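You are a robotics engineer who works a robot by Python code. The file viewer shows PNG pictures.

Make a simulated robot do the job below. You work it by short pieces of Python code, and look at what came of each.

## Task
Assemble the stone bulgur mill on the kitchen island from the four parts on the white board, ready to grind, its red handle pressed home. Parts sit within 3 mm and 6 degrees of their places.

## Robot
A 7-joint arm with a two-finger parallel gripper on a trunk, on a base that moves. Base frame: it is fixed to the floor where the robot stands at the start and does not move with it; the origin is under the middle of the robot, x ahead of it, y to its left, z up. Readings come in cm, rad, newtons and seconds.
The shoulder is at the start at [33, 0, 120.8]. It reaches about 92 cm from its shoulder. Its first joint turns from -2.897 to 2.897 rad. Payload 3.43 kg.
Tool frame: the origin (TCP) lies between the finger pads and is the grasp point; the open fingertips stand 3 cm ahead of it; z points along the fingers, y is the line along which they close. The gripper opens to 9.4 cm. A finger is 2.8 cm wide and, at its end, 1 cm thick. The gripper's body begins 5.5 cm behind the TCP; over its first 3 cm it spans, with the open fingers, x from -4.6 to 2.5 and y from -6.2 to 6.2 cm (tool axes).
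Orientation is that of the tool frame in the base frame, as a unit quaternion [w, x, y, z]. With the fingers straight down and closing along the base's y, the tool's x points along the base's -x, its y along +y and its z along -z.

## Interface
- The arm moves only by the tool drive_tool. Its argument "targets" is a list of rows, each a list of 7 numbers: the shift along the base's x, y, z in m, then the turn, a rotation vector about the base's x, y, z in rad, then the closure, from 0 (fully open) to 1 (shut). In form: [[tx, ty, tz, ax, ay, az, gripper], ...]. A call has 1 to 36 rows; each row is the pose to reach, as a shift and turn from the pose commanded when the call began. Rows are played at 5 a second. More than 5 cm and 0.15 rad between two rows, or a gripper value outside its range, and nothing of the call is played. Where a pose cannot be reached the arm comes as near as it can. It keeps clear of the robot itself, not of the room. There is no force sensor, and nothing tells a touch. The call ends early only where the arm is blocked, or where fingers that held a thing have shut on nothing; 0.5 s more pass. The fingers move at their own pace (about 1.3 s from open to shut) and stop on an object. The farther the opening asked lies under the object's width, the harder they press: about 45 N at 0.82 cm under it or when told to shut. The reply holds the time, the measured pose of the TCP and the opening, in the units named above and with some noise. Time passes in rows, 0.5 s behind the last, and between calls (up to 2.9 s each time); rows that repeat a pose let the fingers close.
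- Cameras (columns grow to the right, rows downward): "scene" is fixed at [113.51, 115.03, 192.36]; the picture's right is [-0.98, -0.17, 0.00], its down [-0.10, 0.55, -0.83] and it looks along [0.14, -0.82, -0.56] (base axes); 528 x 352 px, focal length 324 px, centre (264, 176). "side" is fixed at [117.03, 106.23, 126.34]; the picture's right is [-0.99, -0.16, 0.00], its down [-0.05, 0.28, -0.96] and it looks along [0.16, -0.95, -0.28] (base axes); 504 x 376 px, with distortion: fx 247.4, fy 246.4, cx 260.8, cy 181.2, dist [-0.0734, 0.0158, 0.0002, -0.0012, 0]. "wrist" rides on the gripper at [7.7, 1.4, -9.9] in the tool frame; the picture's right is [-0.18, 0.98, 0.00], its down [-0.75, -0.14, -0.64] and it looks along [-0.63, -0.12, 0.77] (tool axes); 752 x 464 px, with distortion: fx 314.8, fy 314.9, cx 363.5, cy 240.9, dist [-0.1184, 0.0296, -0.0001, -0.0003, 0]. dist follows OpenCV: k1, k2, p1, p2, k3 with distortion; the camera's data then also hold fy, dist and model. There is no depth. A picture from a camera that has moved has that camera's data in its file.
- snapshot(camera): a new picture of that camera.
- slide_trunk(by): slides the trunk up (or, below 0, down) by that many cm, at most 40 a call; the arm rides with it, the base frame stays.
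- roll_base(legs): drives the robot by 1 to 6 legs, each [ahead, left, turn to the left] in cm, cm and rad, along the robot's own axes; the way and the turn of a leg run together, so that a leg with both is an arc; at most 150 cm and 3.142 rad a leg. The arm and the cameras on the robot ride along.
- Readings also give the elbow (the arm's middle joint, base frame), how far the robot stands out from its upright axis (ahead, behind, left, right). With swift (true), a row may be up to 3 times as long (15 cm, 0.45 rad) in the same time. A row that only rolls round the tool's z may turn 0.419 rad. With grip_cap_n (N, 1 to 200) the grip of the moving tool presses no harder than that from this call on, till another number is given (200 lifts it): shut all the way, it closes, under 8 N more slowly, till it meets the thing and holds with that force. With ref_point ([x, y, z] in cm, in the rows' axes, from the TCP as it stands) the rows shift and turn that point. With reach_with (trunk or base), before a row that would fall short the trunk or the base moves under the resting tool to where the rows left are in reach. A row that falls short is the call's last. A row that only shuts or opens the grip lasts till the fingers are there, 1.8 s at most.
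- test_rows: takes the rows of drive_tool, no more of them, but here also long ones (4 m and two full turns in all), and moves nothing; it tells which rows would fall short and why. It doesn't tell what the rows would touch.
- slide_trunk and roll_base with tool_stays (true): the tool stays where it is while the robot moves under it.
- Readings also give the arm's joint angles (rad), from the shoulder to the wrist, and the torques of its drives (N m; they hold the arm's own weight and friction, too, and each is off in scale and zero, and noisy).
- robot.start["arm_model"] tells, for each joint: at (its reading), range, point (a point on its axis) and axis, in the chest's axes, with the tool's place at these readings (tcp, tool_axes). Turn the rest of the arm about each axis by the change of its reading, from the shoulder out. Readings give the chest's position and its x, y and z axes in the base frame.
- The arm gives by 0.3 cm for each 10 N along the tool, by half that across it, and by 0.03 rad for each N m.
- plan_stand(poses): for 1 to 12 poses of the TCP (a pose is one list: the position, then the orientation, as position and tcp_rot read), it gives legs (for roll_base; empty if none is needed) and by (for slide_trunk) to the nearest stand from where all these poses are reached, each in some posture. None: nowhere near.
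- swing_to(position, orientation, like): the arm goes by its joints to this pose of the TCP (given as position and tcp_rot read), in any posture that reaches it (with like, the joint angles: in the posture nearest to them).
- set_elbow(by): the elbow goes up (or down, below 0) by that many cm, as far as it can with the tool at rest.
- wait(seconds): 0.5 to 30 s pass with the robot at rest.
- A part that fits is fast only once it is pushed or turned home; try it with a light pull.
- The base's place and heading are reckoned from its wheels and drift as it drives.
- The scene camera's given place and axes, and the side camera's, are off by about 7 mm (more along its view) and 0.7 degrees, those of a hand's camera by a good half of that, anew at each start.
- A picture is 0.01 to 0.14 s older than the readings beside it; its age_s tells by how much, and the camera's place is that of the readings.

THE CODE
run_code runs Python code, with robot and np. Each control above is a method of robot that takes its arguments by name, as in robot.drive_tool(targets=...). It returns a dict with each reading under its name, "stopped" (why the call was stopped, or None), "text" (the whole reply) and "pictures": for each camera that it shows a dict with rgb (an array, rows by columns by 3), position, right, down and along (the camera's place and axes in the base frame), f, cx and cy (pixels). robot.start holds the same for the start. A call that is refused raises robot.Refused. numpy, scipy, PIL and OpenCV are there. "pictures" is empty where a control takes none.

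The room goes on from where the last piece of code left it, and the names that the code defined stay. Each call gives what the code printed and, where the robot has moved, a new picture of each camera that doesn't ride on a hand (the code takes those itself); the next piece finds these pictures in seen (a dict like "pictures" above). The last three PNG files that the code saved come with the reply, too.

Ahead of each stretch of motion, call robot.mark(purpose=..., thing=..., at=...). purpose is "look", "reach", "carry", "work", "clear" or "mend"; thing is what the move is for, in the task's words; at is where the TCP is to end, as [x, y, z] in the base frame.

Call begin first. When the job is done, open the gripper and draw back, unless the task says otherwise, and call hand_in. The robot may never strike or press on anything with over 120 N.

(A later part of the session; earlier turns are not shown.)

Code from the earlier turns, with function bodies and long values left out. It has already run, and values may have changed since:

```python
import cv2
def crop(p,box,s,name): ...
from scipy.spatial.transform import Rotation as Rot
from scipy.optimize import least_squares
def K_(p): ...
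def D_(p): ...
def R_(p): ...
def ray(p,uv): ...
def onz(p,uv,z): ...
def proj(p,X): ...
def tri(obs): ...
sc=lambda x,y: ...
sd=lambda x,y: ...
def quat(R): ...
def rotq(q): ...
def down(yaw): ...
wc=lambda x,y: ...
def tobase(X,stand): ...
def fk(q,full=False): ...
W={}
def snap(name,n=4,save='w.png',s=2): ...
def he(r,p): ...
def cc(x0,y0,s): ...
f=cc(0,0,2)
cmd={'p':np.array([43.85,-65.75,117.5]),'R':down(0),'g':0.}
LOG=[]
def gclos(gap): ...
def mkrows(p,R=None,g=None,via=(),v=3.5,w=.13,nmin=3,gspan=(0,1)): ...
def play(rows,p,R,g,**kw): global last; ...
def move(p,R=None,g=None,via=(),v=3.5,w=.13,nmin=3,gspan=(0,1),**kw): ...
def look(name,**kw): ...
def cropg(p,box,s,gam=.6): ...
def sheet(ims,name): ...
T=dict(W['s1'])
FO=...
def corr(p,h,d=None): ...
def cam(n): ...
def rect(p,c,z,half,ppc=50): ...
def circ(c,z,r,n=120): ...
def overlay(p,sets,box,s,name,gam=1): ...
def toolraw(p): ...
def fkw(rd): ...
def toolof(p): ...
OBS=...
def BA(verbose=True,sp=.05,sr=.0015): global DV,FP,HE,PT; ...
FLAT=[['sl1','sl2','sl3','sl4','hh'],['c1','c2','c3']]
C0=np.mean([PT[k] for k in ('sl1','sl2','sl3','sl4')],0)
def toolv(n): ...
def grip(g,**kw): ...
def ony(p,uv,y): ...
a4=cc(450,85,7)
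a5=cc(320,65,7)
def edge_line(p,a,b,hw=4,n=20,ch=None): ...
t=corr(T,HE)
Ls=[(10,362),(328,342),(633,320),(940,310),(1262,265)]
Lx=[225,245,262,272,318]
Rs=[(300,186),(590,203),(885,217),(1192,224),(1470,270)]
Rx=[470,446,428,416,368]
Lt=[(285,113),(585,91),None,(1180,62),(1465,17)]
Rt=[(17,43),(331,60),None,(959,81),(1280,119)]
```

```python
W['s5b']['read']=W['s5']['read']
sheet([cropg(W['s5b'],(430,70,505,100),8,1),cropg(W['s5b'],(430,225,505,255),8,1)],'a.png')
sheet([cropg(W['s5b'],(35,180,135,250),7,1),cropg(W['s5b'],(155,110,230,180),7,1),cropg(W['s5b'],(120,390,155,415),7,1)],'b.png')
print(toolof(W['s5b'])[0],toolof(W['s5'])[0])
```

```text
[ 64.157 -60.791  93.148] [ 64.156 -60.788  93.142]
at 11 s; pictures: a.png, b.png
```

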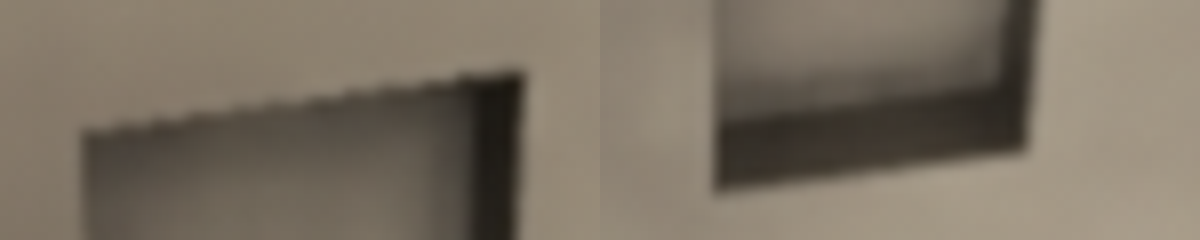

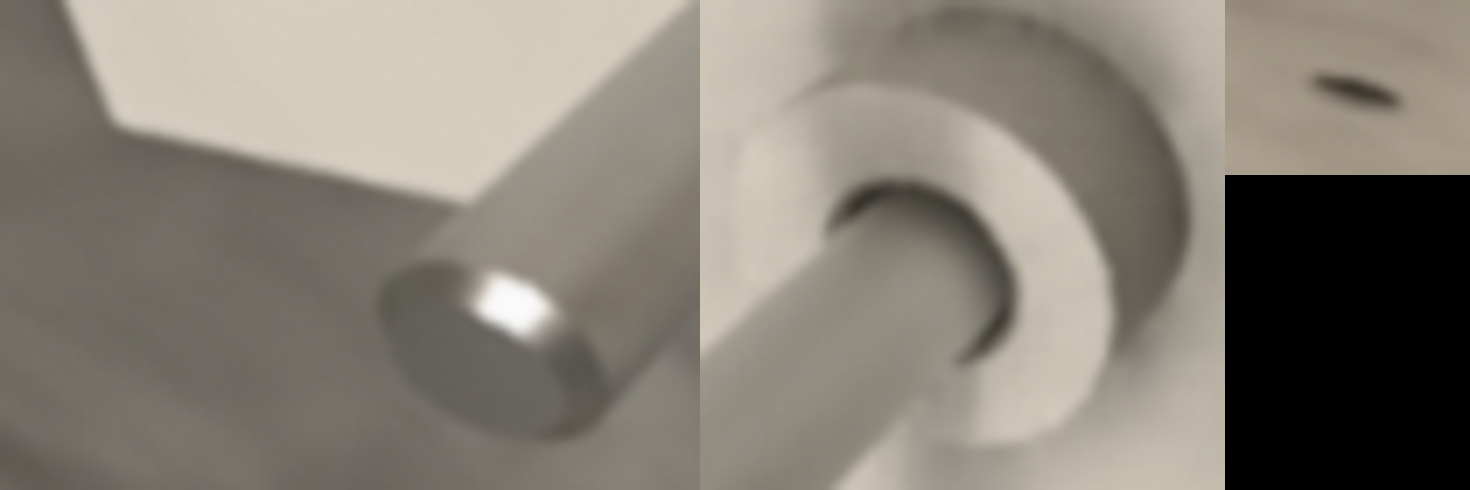

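```python
OBS+=[('s5b','c3',cc(35,180,7)(115,127),.4),('s5b','pintop',cc(35,180,7)(477,378),.7),('s5b','pinh',cc(55,110,7)(923,275),.6),('s5b','mill',cc(120-175,390,7)(1356,91),.3)]
BA()
C0=np.mean([PT[k] for k in ('sl1','sl2','sl3','sl4')],0)
d=PT['sl3']+PT['sl4']-PT['sl1']-PT['sl2'];psi0=np.arctan2(d[1],d[0])
SL={k:Rot.from_euler('z',-psi0).apply(PT[k]-C0) for k in ('sl1','sl2','sl3','sl4','hh')};print(np.degrees(psi0),SL)
SL={'sl1':[-4.52,1.135,0],'sl2':[-4.52,-1.135,0],'sl3':[4.52,1.135,0],'sl4':[4.52,-1.135,0],'hh':[0,-5.77,0]}
def stonefit(c,obs,x0,free=(0,1,2,3)):
    x0=np.array(x0,float);free=list(free)
    def full(y): x=x0.copy();x[free]=y;return x
    def pts(x): return (Rot.from_euler('z',x[3])*Rot.from_rotvec([x[4],x[5],0])).apply([SL[k] for k in obs])+x[:3]
    s=least_squares(lambda y:(proj(c,pts(full(y)))-np.array(list(obs.values()))).ravel(),x0[free]);x=full(s.x)
    print('stone',x[:3],np.degrees(x[3:]),'res',s.fun);return x
o={'sl1':cc(430,70,8)(527,69),'sl2':cc(430,70,8)(81,131),'sl3':cc(355,225,8)(1029,152),'sl4':cc(355,225,8)(714,194)}
x=stonefit(cam('s5b'),o,[*C0,psi0,0,0]);x=stonefit(cam('s5b'),o,[*C0,psi0,0,0],(0,1,3))
print(toolv('s5b')[0])
```

```text
HE [ 0.413 -0.373 -0.056] [-0.134 -4.529  0.283] sd [0.077 0.041 0.125] [1.896 1.877 1.805] FP [ 1.34   0.021  3.002 -0.005] cost 26.869529326737755 62
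barhole [ 50.079 -87.712  87.482] [0.114 0.156 0.261] [('s0', [0.0, 0.0]), ('s1', [-0.0, -0.0])]
c1 [ 50.063 -40.874  85.699] [0.088 0.107 0.173] [('s0', [0.0, 0.3]), ('s1', [-0.0, -0.2])]
c2 [  61.481 -102.38    85.7  ] [0.156 0.212 0.174] [('s0', [0.1, -0.1]), ('s1', [-0.1, 0.0])]
c3 [ 86.516 -65.202  85.7  ] [0.164 0.093 0.173] [('s1', [-0.2, -0.5]), ('s2', [-0.2, -0.1]), ('s3', [0.2, 0.1]), ('s5b', [-0.2, 0.0])]
hh [ 65.214 -60.992  89.462] [0.041 0.065 0.133] [('s0', [-0.0, -0.1]), ('s1', [0.1, 0.0]), ('s2', [-0.0, -0.0]), ('s3', [0.0, -0.1])]
mill [ 95.052 -44.243  90.511] [0.24  0.196 0.189] [('s2', [0.1, 0.1]), ('s3', [-0.1, -0.0]), ('s5b', [0.1, -0.0])]
pinh [ 73.231 -65.265  87.606] [0.123 0.081 0.2  ] [('s1', [-0.1, 0.1]), ('s2', [0.1, -0.2]), ('s3', [0.2, -0.1]), ('s5b', [-0.2, 0.2])]
pintop [ 73.179 -65.266  94.837] [0.078 0.077 0.139] [('s1', [0.6, 0.6]), ('s2', [0.1, -0.0]), ('s3', [-0.3, 0.0]), ('s5b', [0.3, -0.4])]
sl1 [ 57.839 -64.715  89.463] [0.043 0.062 0.132] [('s1', [0.1, -0.3]), ('s2', [-0.2, 0.1]), ('s3', [0.1, -0.1])]
sl2 [ 60.128 -64.97   89.458] [0.04  0.062 0.133] [('s1', [-0.3, 0.2]), ('s2', [0.3, -0.1]), ('s3', [-0.1, 0.1])]
sl3 [ 58.869 -55.734  89.461] [0.047 0.07  0.133] [('s1', [0.1, 0.0]), ('s2', [-0.1, 0.1]), ('s0', [-0.7, -0.6])]
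sl4 [ 61.098 -55.973  89.458] [0.047 0.071 0.133] [('s1', [-0.2, 0.2]), ('s2', [0.2, -0.0]), ('s0', [0.7, 0.4])]
s0 [ 0.134 -0.054 -0.008  0.     0.    -0.001]
s1 [ 0.014  0.009  0.025 -0.    -0.     0.   ]
s2 [-0.039 -0.004 -0.004 -0.     0.     0.   ]
s3 [ 0.008  0.015 -0.008  0.001  0.    -0.   ]
s5b [ 0.014 -0.019 -0.005 -0.    -0.001 -0.   ]
83.64814814346258 {'sl1': array([-4.522,  1.152,  0.003]), 'sl2': array([-4.522, -1.152, -0.002]), 'sl3': array([4.518, 1.121, 0.002]), 'sl4': array([ 4.526, -1.121, -0.002]), 'hh': array([-0.007, -5.767,  0.003])}
stone [ 59.605 -60.176  89.498] [82.644  0.     0.   ] res [-0.403 -0.166  0.392 -0.004 -0.232  0.152  0.243  0.087]
stone [ 59.598 -60.16   89.46 ] [82.625  0.     0.   ] res [-0.471 -0.023  0.487  0.097 -0.301 -0.089  0.255 -0.173]
[ 64.171 -60.81   93.144]
at 11 s; pictures: none, as the robot has not moved
```

```python
cmd['p']=toolv('s5b')[0];cmd['R']=toolv('s5b')[1]
C1=np.array([59.6,-60.17,89.46]);psi1=np.radians(82.6)
G=C1[:2]+4.70*np.array([np.sin(psi1),-np.cos(psi1)])
robot.mark(purpose='mend',thing='upper millstone',at=[*G,88.9])
grip(gclos(7.3))
move([*G,88.9],down(psi1),v=1.6)
p=look('s6',save=None)
play([[0,0,0,0,0,0,1.]]*2,cmd['p'],cmd['R'],1.,grip_cap_n=200)
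p=look('s7',save=None)
robot.mark(purpose='carry',thing='upper millstone',at=[98.65,-41.24,93.8])
move(cmd['p']+[0,0,1.2],v=.35)
p=look('s8')
sheet([cropg(W['s7'],(280,0,730,340),2,1),cropg(W['s8'],(280,0,730,340),2,1)],'a.png')
```

```text
cmd [ 64.171 -60.81   93.144] read [64.12, -60.78, 93.06] rot err [-0.002 -0.     0.001] gap 7.26 stopped None
 q [1.936, 1.534, -1.737, 1.824, -1.649, 1.422, 1.58] tau [-0.69, 18.88, 8.4, 0.06, 1.01, -0.04, 0.05] chest [41.62, -24.09, 120.8] t 12.3
cmd [ 64.261 -60.775  88.9  ] read [64.24, -60.81, 88.98] rot err [ 0.     0.    -0.001] gap 7.25 stopped None
 q [1.929, 1.478, -1.798, 1.791, -1.714, 1.372, 1.587] tau [-0.44, 18.36, 6.97, 0.72, 0.81, -0.2, -0.12] chest [41.59, -24.1, 120.81] t 13.8
 cam-tool [ 64.208 -60.855  89.023] minus cmd [-0.053 -0.079  0.123] [ 0.     0.001 -0.003]
cmd [ 64.261 -60.775  88.9  ] read [64.29, -60.82, 88.99] rot err [ 0.     0.    -0.001] gap 5.7 stopped None
 q [1.927, 1.478, -1.798, 1.789, -1.712, 1.374, 1.587] tau [0.78, 18.55, 6.52, 0.46, 0.49, 0.33, 0.0] chest [41.6, -24.1, 120.8] t 15.1
 cam-tool [ 64.247 -60.849  89.026] minus cmd [-0.014 -0.074  0.126] [ 0.001  0.002 -0.003]
cmd [ 64.261 -60.775  90.1  ] read [64.38, -60.74, 89.55] rot err [-0.003 -0.018  0.   ] gap 5.7 stopped None
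 q [1.941, 1.482, -1.785, 1.808, -1.709, 1.365, 1.588] tau [-0.45, 22.91, 12.96, 2.21, 2.03, 0.46, -0.04] chest [41.62, -24.13, 120.79] t 16.5
 cam-tool [ 64.332 -60.758  89.591] minus cmd [ 0.072  0.017 -0.509] [-0.001 -0.019 -0.002]
at 17 s; pictures: scene, side, w.png, a.png
```

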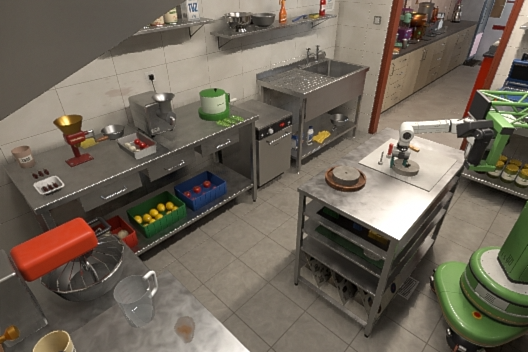

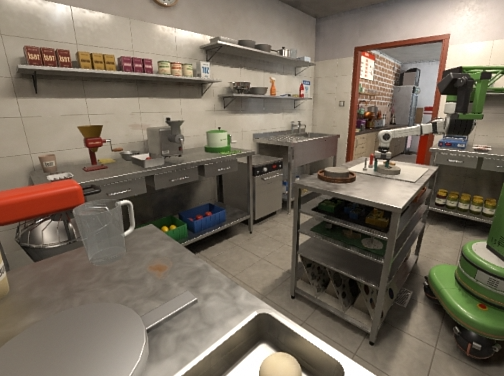

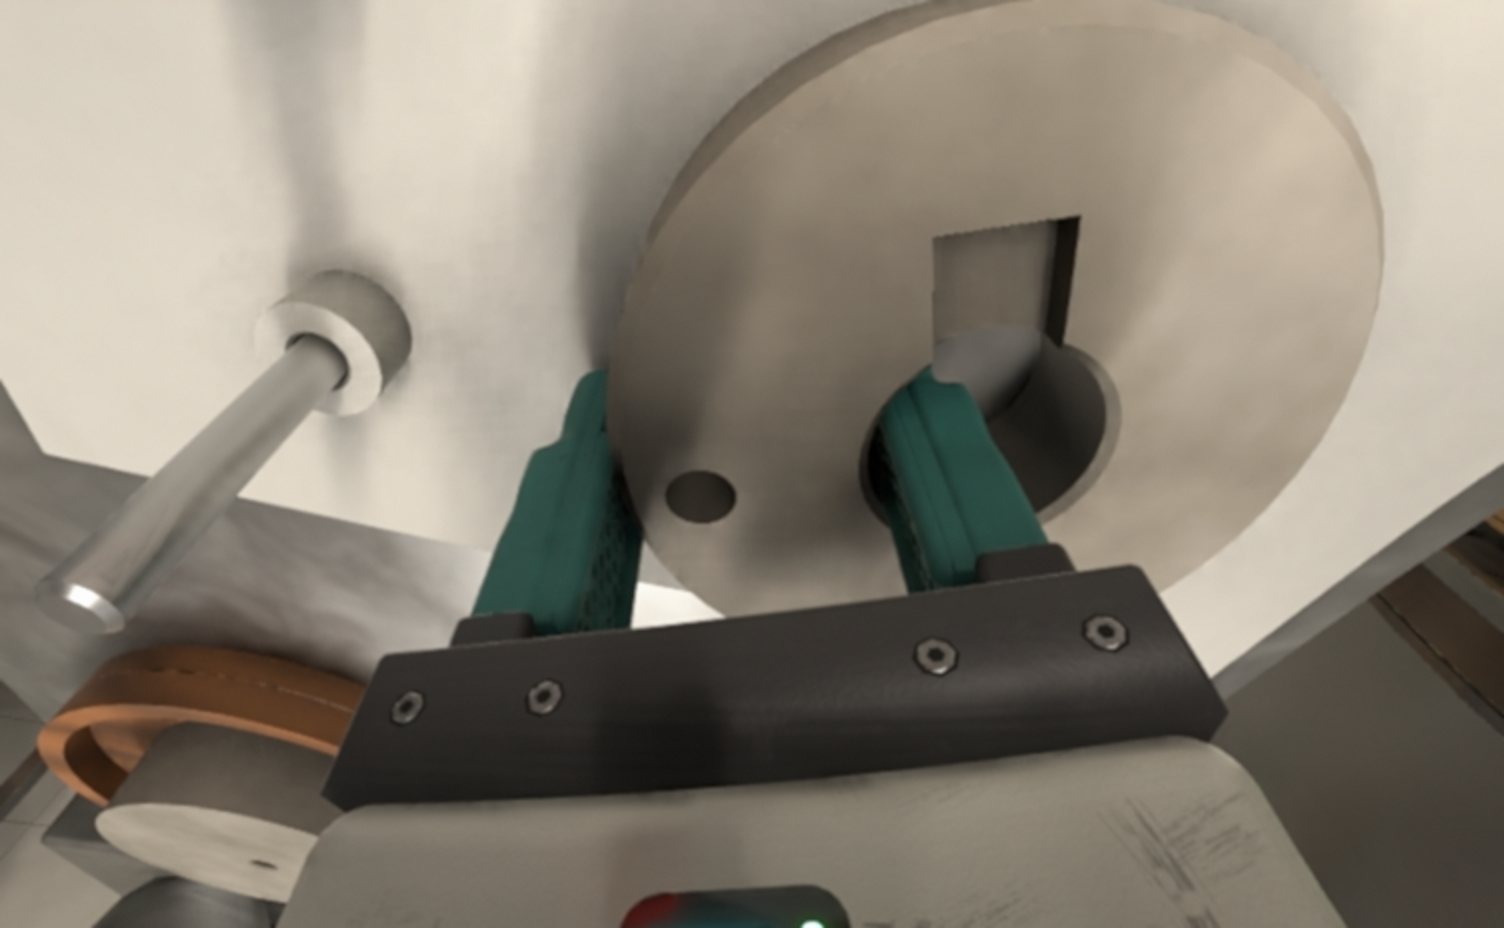

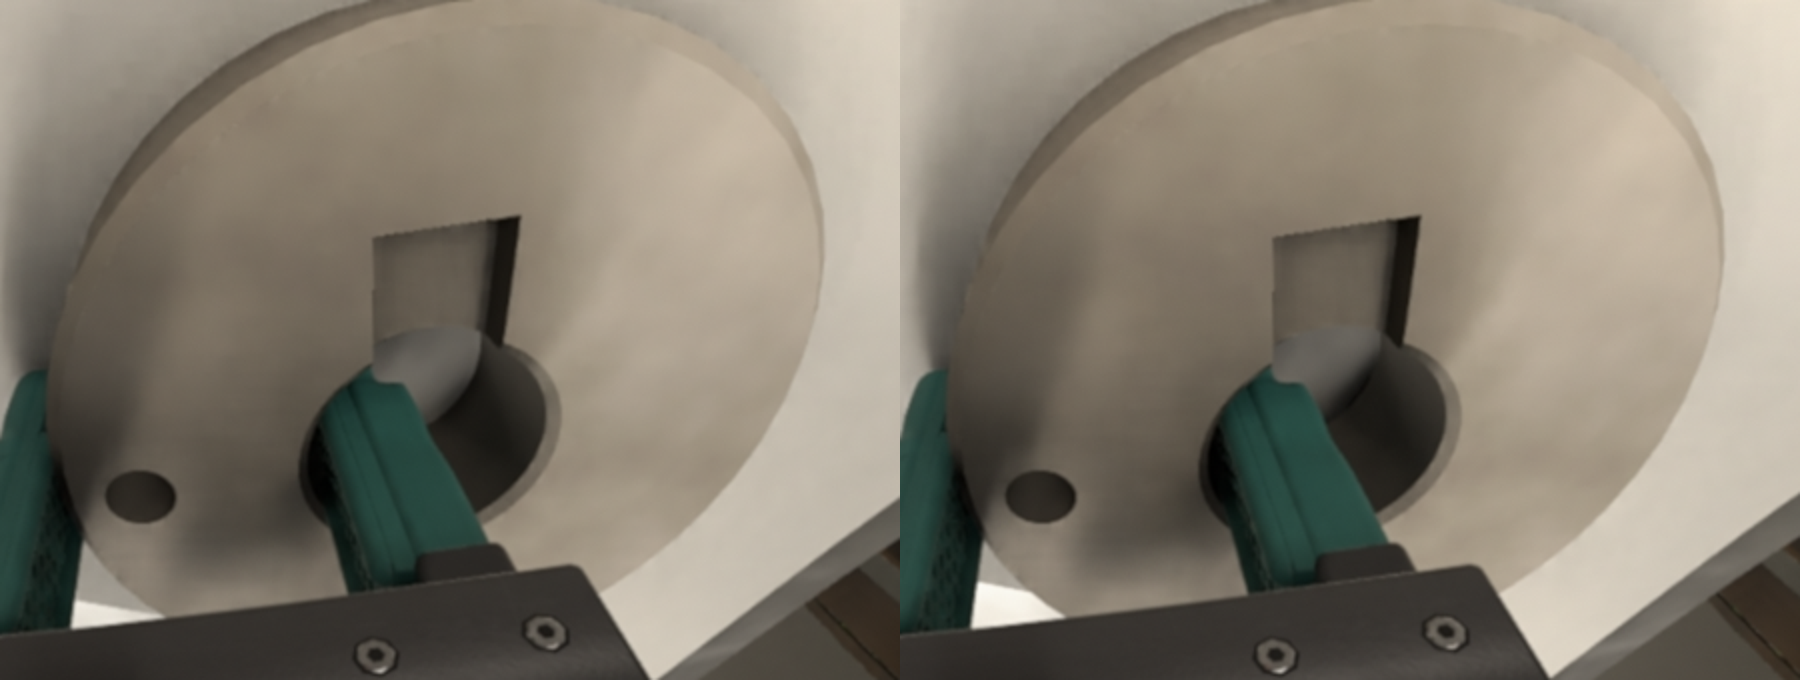

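```python
p=snap('s8b',save=None);p['read']=W['s8']['read']
def shift(pa,pb,box):
    x0,y0,x1,y1=box;A=pa['rgb'][y0:y1,x0:x1].mean(2).astype(np.float32);B=pb['rgb'][y0:y1,x0:x1].mean(2).astype(np.float32)
    cc_,M=cv2.findTransformECC(A,B,np.eye(2,3,dtype=np.float32),cv2.MOTION_TRANSLATION,(3,100,1e-6),None,1);return M[:,2],round(cc_,3)
def creep(a,b): print(a,b,[shift(W[a],W[b],bx) for bx in [(515,98,550,130),(325,228,375,268),(530,180,570,240)]])
creep('s7','s8');creep('s8','s8b')
print(toolraw(W['s8b'])[0],toolraw(W['s8'])[0])
```

```text
s7 s8 [(array([ 0.076, -0.003], dtype=float32), 0.997), (array([-0.11 ,  0.023], dtype=float32), 0.991), (array([-0.022, -0.175], dtype=float32), 0.997)]
s8 s8b [(array([-0.009,  0.006], dtype=float32), 1.0), (array([-0.005,  0.001], dtype=float32), 1.0), (array([0.   , 0.018], dtype=float32), 1.0)]
[ 64.335 -60.761  89.579] [ 64.335 -60.761  89.579]
at 17 s; pictures: none, as the robot has not moved
```

```python
PSI=np.radians(130)
rows,p_,R_end,g_=mkrows([86.2,-47.6,96.8],down(PSI),via=[[64.6,-59.6,93],[72,-53,96.5]],v=1.8)
mn=[]
for rw in rows:
    X=cmd['p']+100*np.array(rw[:3]);R=Rot.from_rotvec(rw[3:6])*cmd['R']
    mn.append([np.linalg.norm((X+R.apply(l)-PT['pintop'])[:2]) for l in ([0,4.7,0],[2.5,-6.2,0])])
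print(len(rows),np.min(mn,0),robot.test_rows(targets=rows)['text'])
assert np.min(mn,0)[0]>10 and np.min(mn,0)[1]>2
play(rows,p_,R_end,g_)
p=look('s9');creep('s8','s9')
```

```text
22 [12.38   3.334] every row is in reach
cmd [ 86.2 -47.6  96.8] read [86.27, -47.55, 96.8] rot err [ 0.003  0.001 -0.003] gap 5.7 stopped None
 q [1.292, 1.571, -1.658, 1.56, -1.567, 1.485, 1.143] tau [-0.52, 26.36, 13.11, 0.02, 1.62, 0.56, -0.15] chest [41.68, -24.08, 120.59] t 22.0
 cam-tool [ 86.278 -47.523  96.943] minus cmd [0.078 0.077 0.143] [ 0.002  0.003 -0.005]
s8 s9 [(array([-0.866,  0.401], dtype=float32), 0.935), (array([0.434, 0.147], dtype=float32), 0.875), (array([ 1.147, -2.093], dtype=float32), 0.957)]
at 22 s; pictures: scene, side, w.png
```

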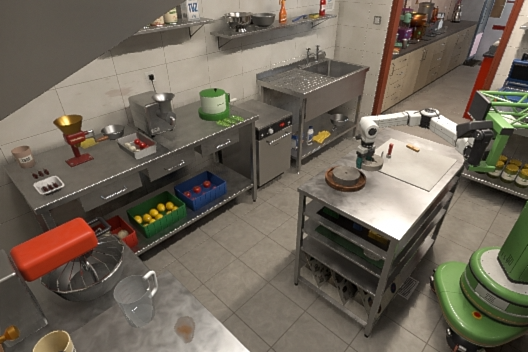

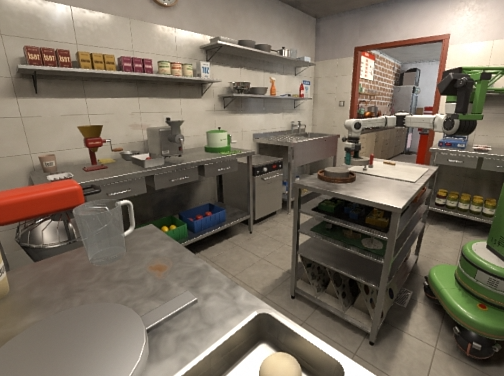

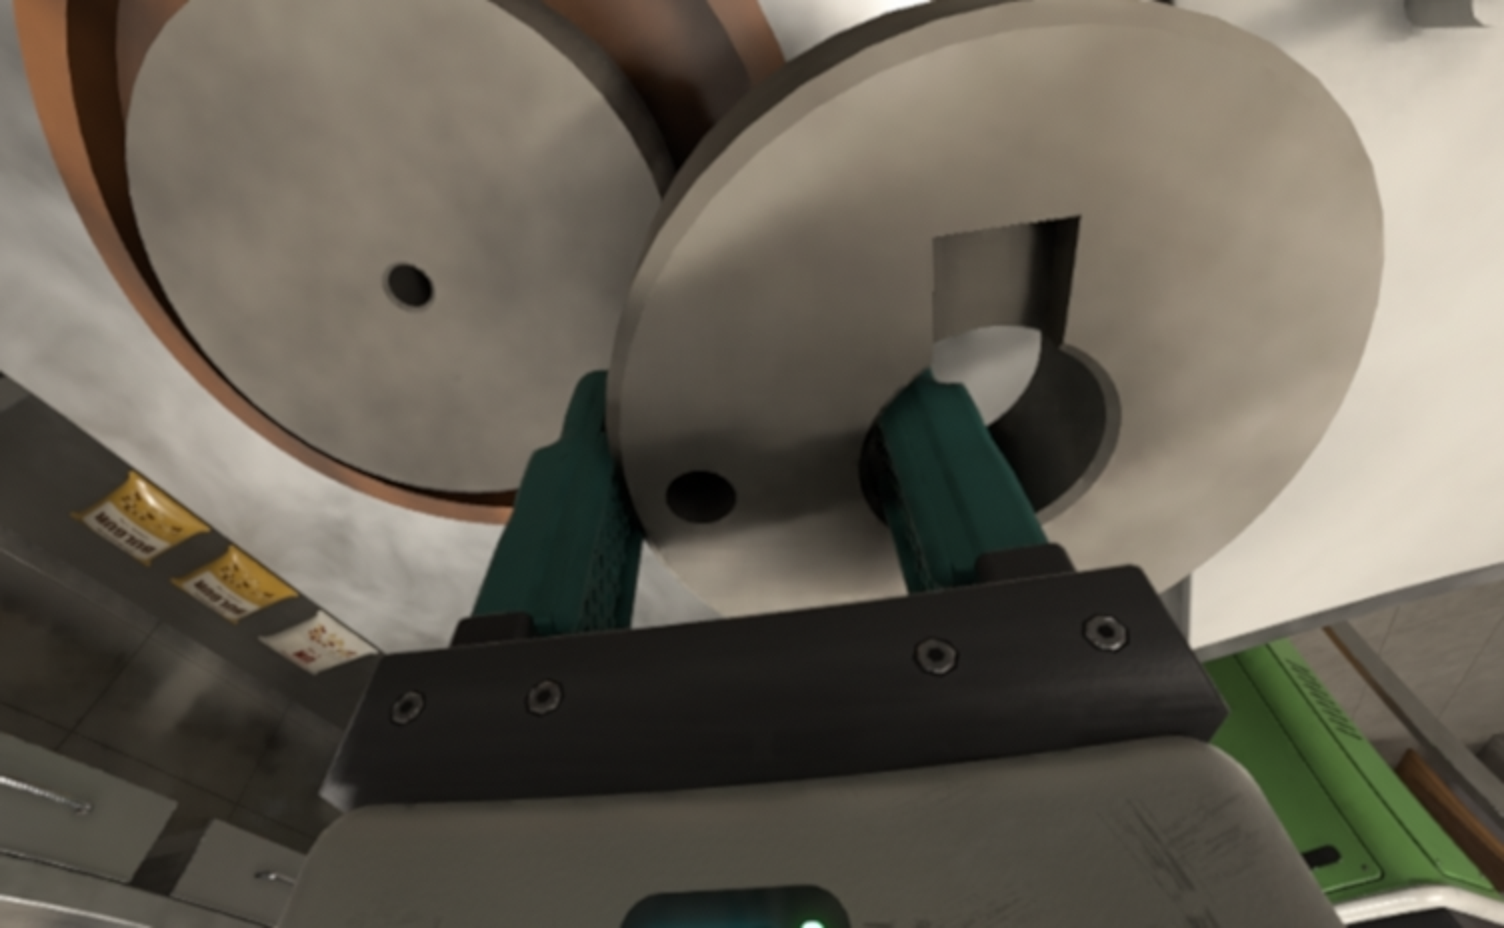

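```python
from scipy.ndimage import map_coordinates
def gray(p,ch=None):
    img=p['rgb'].astype(np.float32);return img.mean(2) if ch is None else img@np.array(ch,np.float32)
def circ_edges(p,c,z,r,angs,hw=.3,ch=None,sign=0,R=None):
    g=gray(p,ch);s=np.linspace(-hw,hw,61);out=[]
    for t in np.radians(angs):
        L=np.c_[(r+s)*np.cos(t),(r+s)*np.sin(t),0*s]
        if R is not None:L=R.apply(L)
        Q=proj(p,L+[c[0],c[1],z])
        if Q.min()<1 or Q[:,0].max()>750 or Q[:,1].max()>462: continue
        v=map_coordinates(g,[Q[:,1],Q[:,0]],order=3);gr=np.gradient(v);gr=np.abs(gr) if sign==0 else sign*gr
        k=gr.argmax();lo=hi=k
        while lo>0 and gr[lo-1]>.5*gr[k]:lo-=1
        while hi<60 and gr[hi+1]>.5*gr[k]:hi+=1
        if gr[k]<=0 or lo==0 or hi==60: continue
        w=gr[lo:hi+1]-.5*gr[k];out.append((Q[lo:hi+1]*w[:,None]).sum(0)/w.sum())
    return np.array(out)
def circ_fit(p,uv,z,r=None,pr=''):
    P=np.array([onz(p,u,z)[:2] for u in uv])
    A=np.c_[2*P,np.ones(len(P))];x=np.linalg.lstsq(A,(P**2).sum(1),rcond=None)[0];x0=np.r_[x[:2],np.sqrt(x[2]+x[:2]@x[:2])]
    s=least_squares(lambda x:np.linalg.norm(P-x[:2],axis=1)-(r or x[2]),x0,loss='cauchy',f_scale=.015)
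    print(pr,'circle',s.x[:2],'z',round(z,3),'r',round(r or s.x[2],3),'n',len(P),'med',round(np.median(np.abs(s.fun)),4));return np.r_[s.x[:2],z,r or s.x[2]]
c=cam('s9');m=onz(c,f(409,286),90.55);print(m)
E1=circ_edges(c,m,90.55,7.43,np.r_[-25:140:4,215:290:4],hw=.5,sign=-1);circ_fit(c,E1,90.55)
E2=circ_edges(c,m,90.55,.68,np.r_[0:360:10],hw=.25,sign=1);circ_fit(c,E2,90.55)
overlay(c,[[onz(c,u,90.55) for u in E1],[onz(c,u,90.55) for u in E2]],(40,0,360,260),4,'a.png')
sheet([cropg(W['s9'],(184,123,224,163),14,1),cropg(W['s9'],(580,305,620,345),14,1)],'b.png')
sheet([cropg(W['s9'],(455,95,555,135),8,1),cropg(W['s9'],(325,228,375,268),8,.6)],'c.png')
```

```text
[ 95.168 -44.316  90.55 ]
 circle [ 95.179 -44.261] z 90.55 r 7.542 n 53 med 0.0085
 circle [ 95.147 -44.348] z 90.55 r 0.617 n 36 med 0.0043
at 22 s; pictures: a.png, b.png, c.png
```

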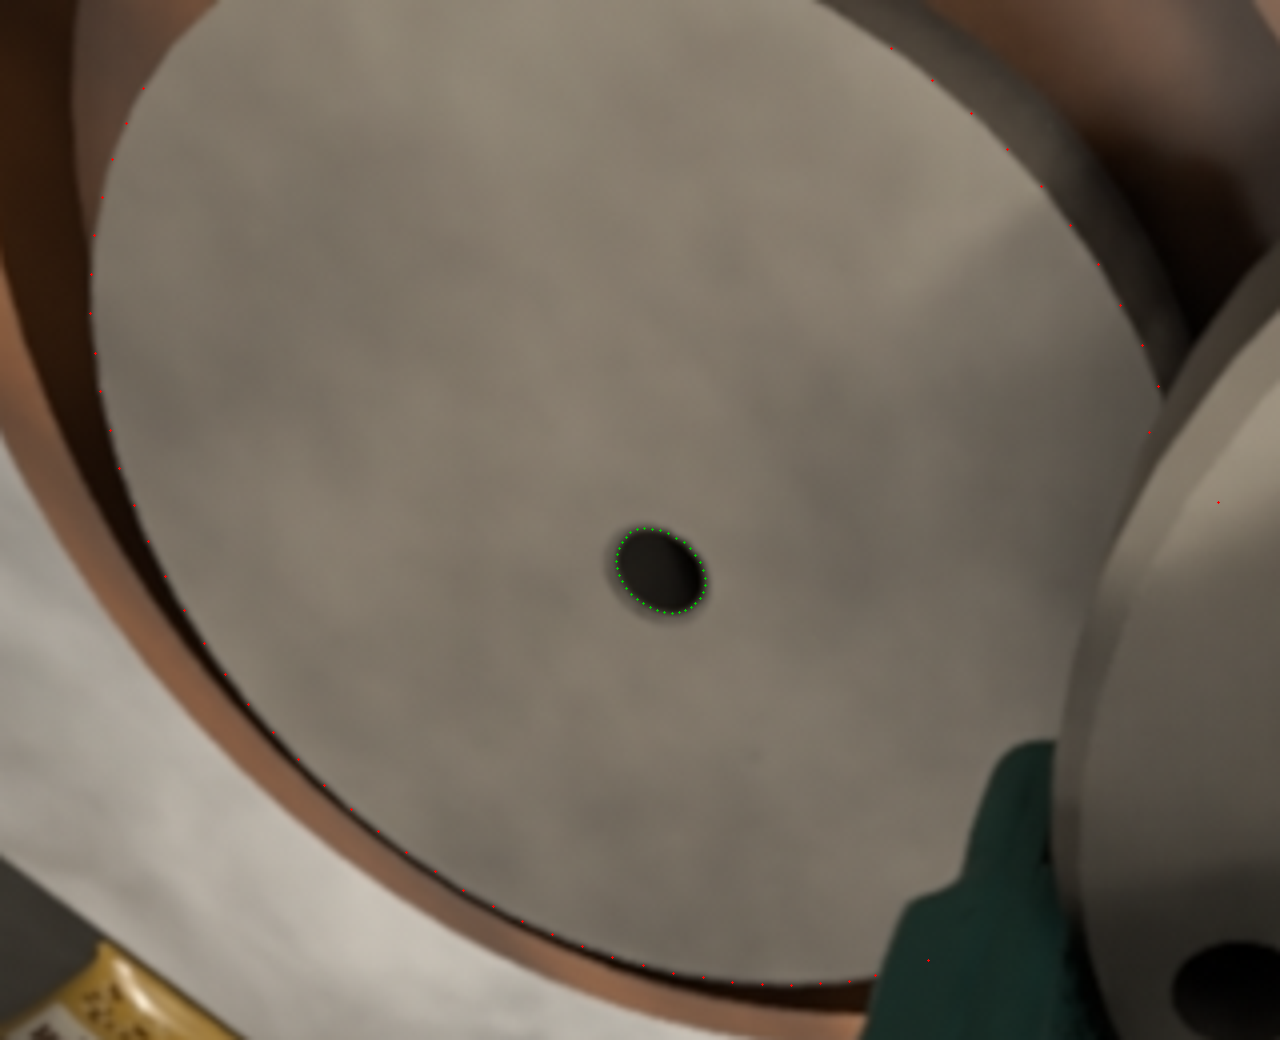

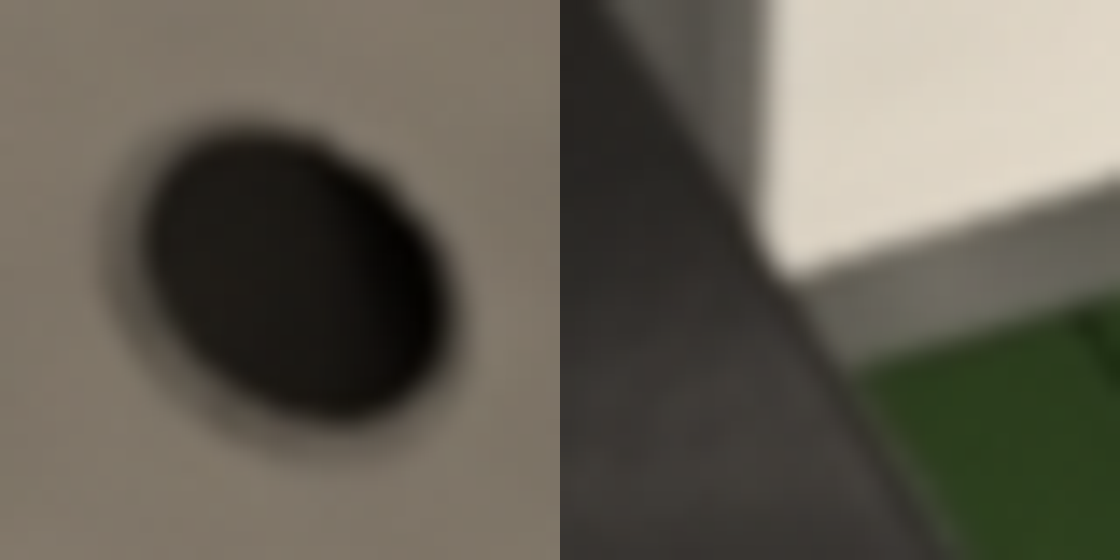

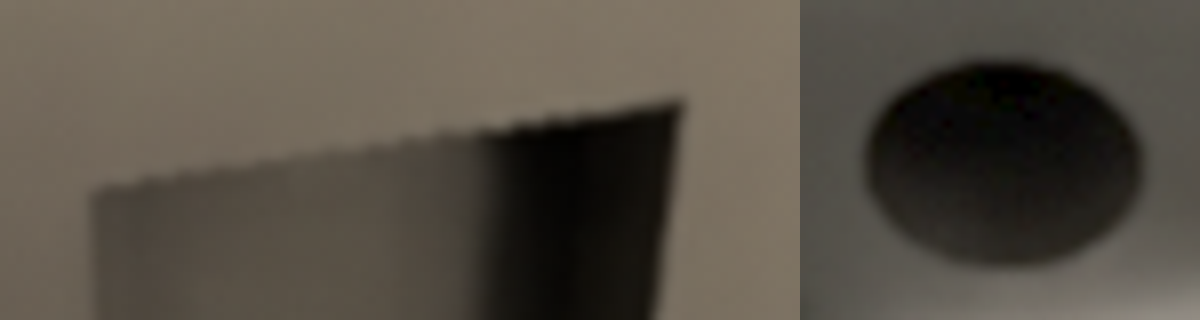

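```python
uv=tuple(proj(cam('s9'),[95.179,-44.261,90.55])[0])
OBS+=[('s9','mill',uv,.3),('s9','c1',cc(540,305,14)(757,290),.6)]
FO=[(sx,y if abs(y)>4 else np.sign(y)*3.65,uv) for sx,y,uv in FO]
FO+=[(1,-4.69/2,cc(272-150,172,6)(1180,62)),(1,4.69/2,cc(416-186,148,5)(959,81))]
def BA(verbose=True,sp=.05,sr=.0015):
    global HE,PT,DV,FP
    views=sorted({o[0] for o in OBS});names=sorted({o[1] for o in OBS if sum(k[1]==o[1] for k in OBS)>1})
    X0=[tri([(W[o[0]],o[2]) for o in OBS if o[1]==n])[0] for n in names]
    ob=[o for o in OBS if o[1] in names]
    def un(x): return x[:6],x[6:10],dict(zip(views,x[10:10+6*len(views)].reshape(-1,6))),dict(zip(names,x[10+6*len(views):].reshape(-1,3)))
    def res(x):
        h,fp,dv,pt=un(x);cams={v:corr(W[v],h,dv[v]) for v in views};r=[]
        for v,n,uv,s in ob: r+=list((proj(cams[v],pt[n])[0]-uv)/s)
        t=corr(T,h)
        for sx,y,uv in FO: r+=list((proj(t,[sx*fp[0]+fp[3],y+np.sign(y)*fp[1],fp[2]])[0]-uv)/.4)
        r+=list(h[:3]/.4)+list(h[3:]/.007)+[(fp[0]-1.38)/.05,fp[1]/.3,(fp[2]-3)/.05,fp[3]/.03,(pt['c3'][2]+fp[2]-88.97)/.07]
        for v in views: r+=list(dv[v][:3]/([.4,.4,sp] if v=='s0' else sp))+list(dv[v][3:]/([sr,sr,.005] if v=='s0' else sr))
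        for grp in FLAT:
            z=np.array([pt[k][2] for k in grp if k in pt])
            if len(z)>1: r+=list((z-z.mean())/.02)
        return np.array(r)
    s=least_squares(res,np.r_[np.zeros(6),1.3,0,3,0,np.zeros(6*len(views)),np.ravel(X0)],x_scale='jac')
    HE,FP,DV,PT=un(s.x);sd=np.sqrt(np.diag(np.linalg.inv(s.jac.T@s.jac)));sdd=un(sd)
    print('HE',HE[:3],HE[3:]*1000,'sd',sd[:3],sd[3:6]*1000,'FP',FP,'cost',2*s.cost,len(s.fun)-len(s.x))
    for n in names:
        if verbose is True or n in verbose: print(n,PT[n],sdd[3][n],[(o[0],np.round(s.fun[2*i:2*i+2]*o[3],1).tolist()) for i,o in enumerate(ob) if o[1]==n])
    for v in DV:
        if verbose is True or v in verbose: print(v,DV[v])
BA()
C0=np.mean([PT[k] for k in ('sl1','sl2','sl3','sl4')],0)
d=PT['sl3']+PT['sl4']-PT['sl1']-PT['sl2'];psi0=np.arctan2(d[1],d[0])
SL={k:Rot.from_euler('z',-psi0).apply(PT[k]-C0) for k in ('sl1','sl2','sl3','sl4','hh')};print(SL)
MB=circ_fit(cam('s9'),E1,PT['mill'][2],pr='bed')
o9={'sl1':cc(455,95,8)(688,97),'sl2':cc(455,95,8)(88,190),'hh':cc(225,228,8)(1005,166)}
X,R=toolv('s9')
x=stonefit(cam('s9'),o9,[*(X+R.apply([0,4.7,-.6])),PSI,0,0]);SH=R.inv().apply(x[:3]-X);print('in tool',SH,'tool',X,X-cmd['p'],(R*cmd['R'].inv()).as_rotvec())
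E=circ_edges(cam('s9'),x,x[2]-.3,7.43,np.r_[140:290:4],hw=.3,sign=1);circ_fit(cam('s9'),E,x[2]-.3,pr='runner')
for z in (.2,.4):circ_fit(cam('s9'),E,x[2]-z,pr='runner')
```

```text
HE [ 0.519 -0.337 -0.257] [ 0.34  -4.693  1.852] sd [0.055 0.03  0.082] [1.532 1.617 1.403] FP [ 1.363  0.096  3.004 -0.025] cost 39.52517199960528 71
barhole [ 49.974 -87.797  87.624] [0.101 0.151 0.218] [('s0', [0.0, 0.0]), ('s1', [-0.0, -0.0])]
c1 [ 50.07  -40.833  85.902] [0.076 0.068 0.078] [('s0', [0.2, 0.3]), ('s1', [0.4, -0.1]), ('s9', [0.5, -0.5])]
c2 [  61.326 -102.471   85.905] [0.135 0.186 0.08 ] [('s0', [0.0, -0.0]), ('s1', [-0.0, 0.0])]
c3 [ 86.493 -65.339  85.908] [0.108 0.063 0.076] [('s1', [-0.3, -0.4]), ('s2', [-0.1, -0.2]), ('s3', [0.1, 0.2]), ('s5b', [-0.2, 0.1])]
hh [ 65.211 -61.057  89.609] [0.036 0.049 0.088] [('s0', [-0.1, -0.1]), ('s1', [0.1, 0.0]), ('s2', [-0.0, 0.0]), ('s3', [0.1, -0.2])]
mill [ 95.226 -44.29   90.66 ] [0.071 0.085 0.114] [('s2', [0.0, 0.1]), ('s3', [-0.2, -0.1]), ('s5b', [-0.0, -0.1]), ('s9', [0.0, 0.1])]
pinh [ 73.234 -65.368  87.771] [0.115 0.064 0.163] [('s1', [-0.1, 0.1]), ('s2', [0.1, -0.2]), ('s3', [0.3, -0.2]), ('s5b', [-0.2, 0.3])]
pintop [ 73.172 -65.371  95.024] [0.067 0.057 0.089] [('s1', [0.5, 0.7]), ('s2', [0.0, -0.0]), ('s3', [-0.3, 0.0]), ('s5b', [0.3, -0.3])]
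sl1 [ 57.801 -64.779  89.609] [0.04  0.049 0.088] [('s1', [-0.0, -0.3]), ('s2', [-0.2, 0.1]), ('s3', [0.0, -0.0])]
sl2 [ 60.098 -65.038  89.604] [0.037 0.049 0.089] [('s1', [-0.4, 0.2]), ('s2', [0.3, -0.1]), ('s3', [-0.1, 0.1])]
sl3 [ 58.857 -55.769  89.608] [0.044 0.057 0.089] [('s1', [0.1, -0.0]), ('s2', [-0.1, 0.1]), ('s0', [-0.7, -0.7])]
sl4 [ 61.093 -56.015  89.604] [0.044 0.057 0.089] [('s1', [-0.2, 0.2]), ('s2', [0.2, -0.0]), ('s0', [0.6, 0.3])]
s0 [ 0.212  0.012 -0.005  0.     0.    -0.002]
s1 [ 0.02  -0.012  0.046  0.    -0.001 -0.001]
s2 [-0.036  0.006  0.011  0.     0.    -0.   ]
s3 [ 0.024  0.025 -0.021  0.     0.    -0.001]
s5b [ 0.024 -0.013 -0.007 -0.    -0.    -0.   ]
s9 [-0.036 -0.007  0.005 -0.    -0.     0.002]
{'sl1': array([-4.538,  1.156,  0.003]), 'sl2': array([-4.537, -1.156, -0.003]), 'sl3': array([4.533, 1.124, 0.002]), 'sl4': array([ 4.542, -1.124, -0.002]), 'hh': array([-0.003, -5.786,  0.002])}
bed circle [ 95.23  -44.294] z 90.66 r 7.59 n 53 med 0.0085
stone [ 82.617 -50.557  97.507] [130.019   0.      0.   ] res [-0.233  0.077  0.244 -0.199 -0.024  0.163]
in tool [ 0.003  4.724 -0.557] tool [ 86.243 -47.529  96.948] [0.043 0.071 0.148] [ 0.002  0.002 -0.003]
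runner circle [ 82.671 -50.302] z 97.207 r 7.709 n 34 med 0.0097
runner circle [ 82.753 -50.345] z 97.307 r 7.631 n 34 med 0.0096
runner circle [ 82.59  -50.258] z 97.107 r 7.787 n 34 med 0.0097
at 22 s; pictures: none, as the robot has not moved
```

```python
Mc=MB[:3].copy()
tgt=Mc-down(PSI).apply([SH[0],SH[1],0]);tgt[2]=Mc[2]+3.1
off=np.array([.04,.07,.12]);print(tgt)
robot.mark(purpose='carry',thing='upper millstone',at=list(tgt))
move(tgt-off+[0,0,.8],via=[[96,-42.6,96.2]],v=1.7)
p=look('s10');creep('s9','s10')
overlay(cam('s10'),[circ(Mc,Mc[2],7.59)],(0,0,752,464),2,'w.png')
```

```text
[ 98.847 -41.255  93.76 ]
cmd [ 98.807 -41.325  94.44 ] read [98.83, -41.24, 94.31] rot err [ 0.003  0.001 -0.003] gap 5.7 stopped None
 q [0.901, 1.524, -1.67, 1.115, -1.566, 1.463, 1.089] tau [-0.76, 32.06, 10.98, -0.54, 1.53, 0.56, 0.0] chest [41.7, -24.07, 120.58] t 24.6
 cam-tool [ 98.874 -41.262  94.387] minus cmd [ 0.067  0.062 -0.053] [ 0.003  0.003 -0.003]
s9 s10 [(array([ 0.234, -0.229], dtype=float32), 0.975), (array([-0.011, -0.398], dtype=float32), 0.978), (array([-0.241,  0.021], dtype=float32), 0.996)]
at 25 s; pictures: scene, side, w.png
```

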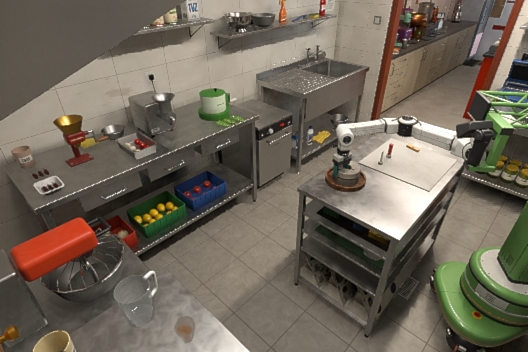

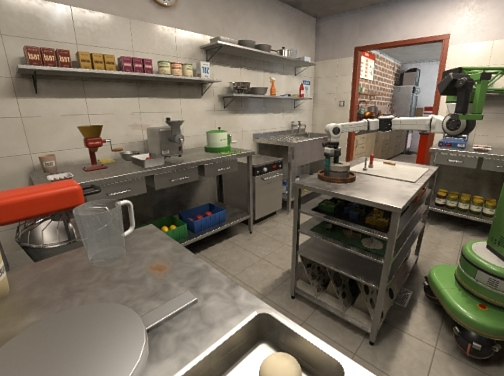

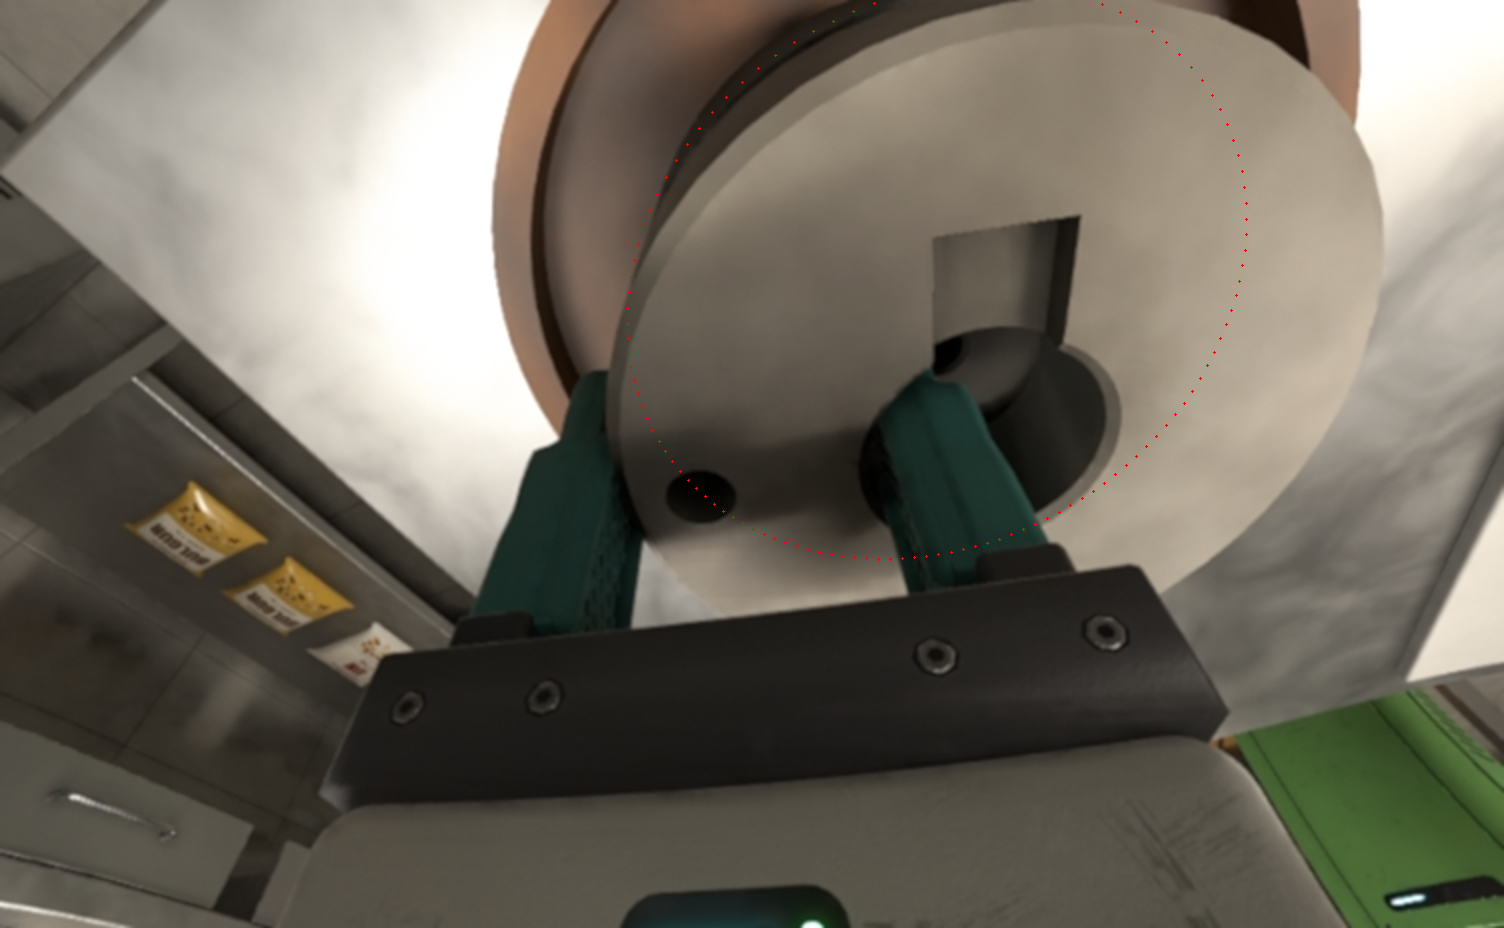

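```python
p=look('s10',n=10,save=None)
c=cam('s10')
overlay(c,[circ(Mc,Mc[2],.75,40),circ(Mc,Mc[2]-.15,.6,40)],(455,155,505,200),16,'a.png',gam=.45)
overlay(c,[circ(Mc,Mc[2],7.59,200)],(310,0,470,140),7,'b.png',gam=.45)
X,R=toolv('s10');print(X,X+R.apply(SH),Mc)
# tray rim in both views
for n,angs in [('s9',np.r_[10:140:3]),('s10',np.r_[-15:85:3,225:260:3])]:
    for z in (88.3,):
        pp=[(30,100),(150,325),(400,510)] if n=='s9' else [(520,60),(492,230),(540,400),(1360,50)]
        for zz in (87.5,88,88.5): print(n,zz,[round(np.linalg.norm((onz(cam(n),f(*u),zz)-Mc)[:2]),2) for u in pp])
```

```text
cam-tool [ 98.874 -41.262  94.387] minus cmd [ 0.067  0.062 -0.053] [ 0.003  0.003 -0.003]
[ 98.874 -41.262  94.387] [ 95.249 -44.291  94.946] [ 95.23  -44.294  90.66 ]
s9 87.5 [np.float64(12.36), np.float64(12.32), np.float64(12.62)]
s9 88 [np.float64(11.91), np.float64(11.75), np.float64(12.04)]
s9 88.5 [np.float64(11.46), np.float64(11.18), np.float64(11.47)]
s10 87.5 [np.float64(11.69), np.float64(11.71), np.float64(11.74), np.float64(12.19)]
s10 88 [np.float64(11.59), np.float64(11.55), np.float64(11.48), np.float64(11.83)]
s10 88.5 [np.float64(11.49), np.float64(11.4), np.float64(11.22), np.float64(11.48)]
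at 25 s; pictures: a.png, b.png
```

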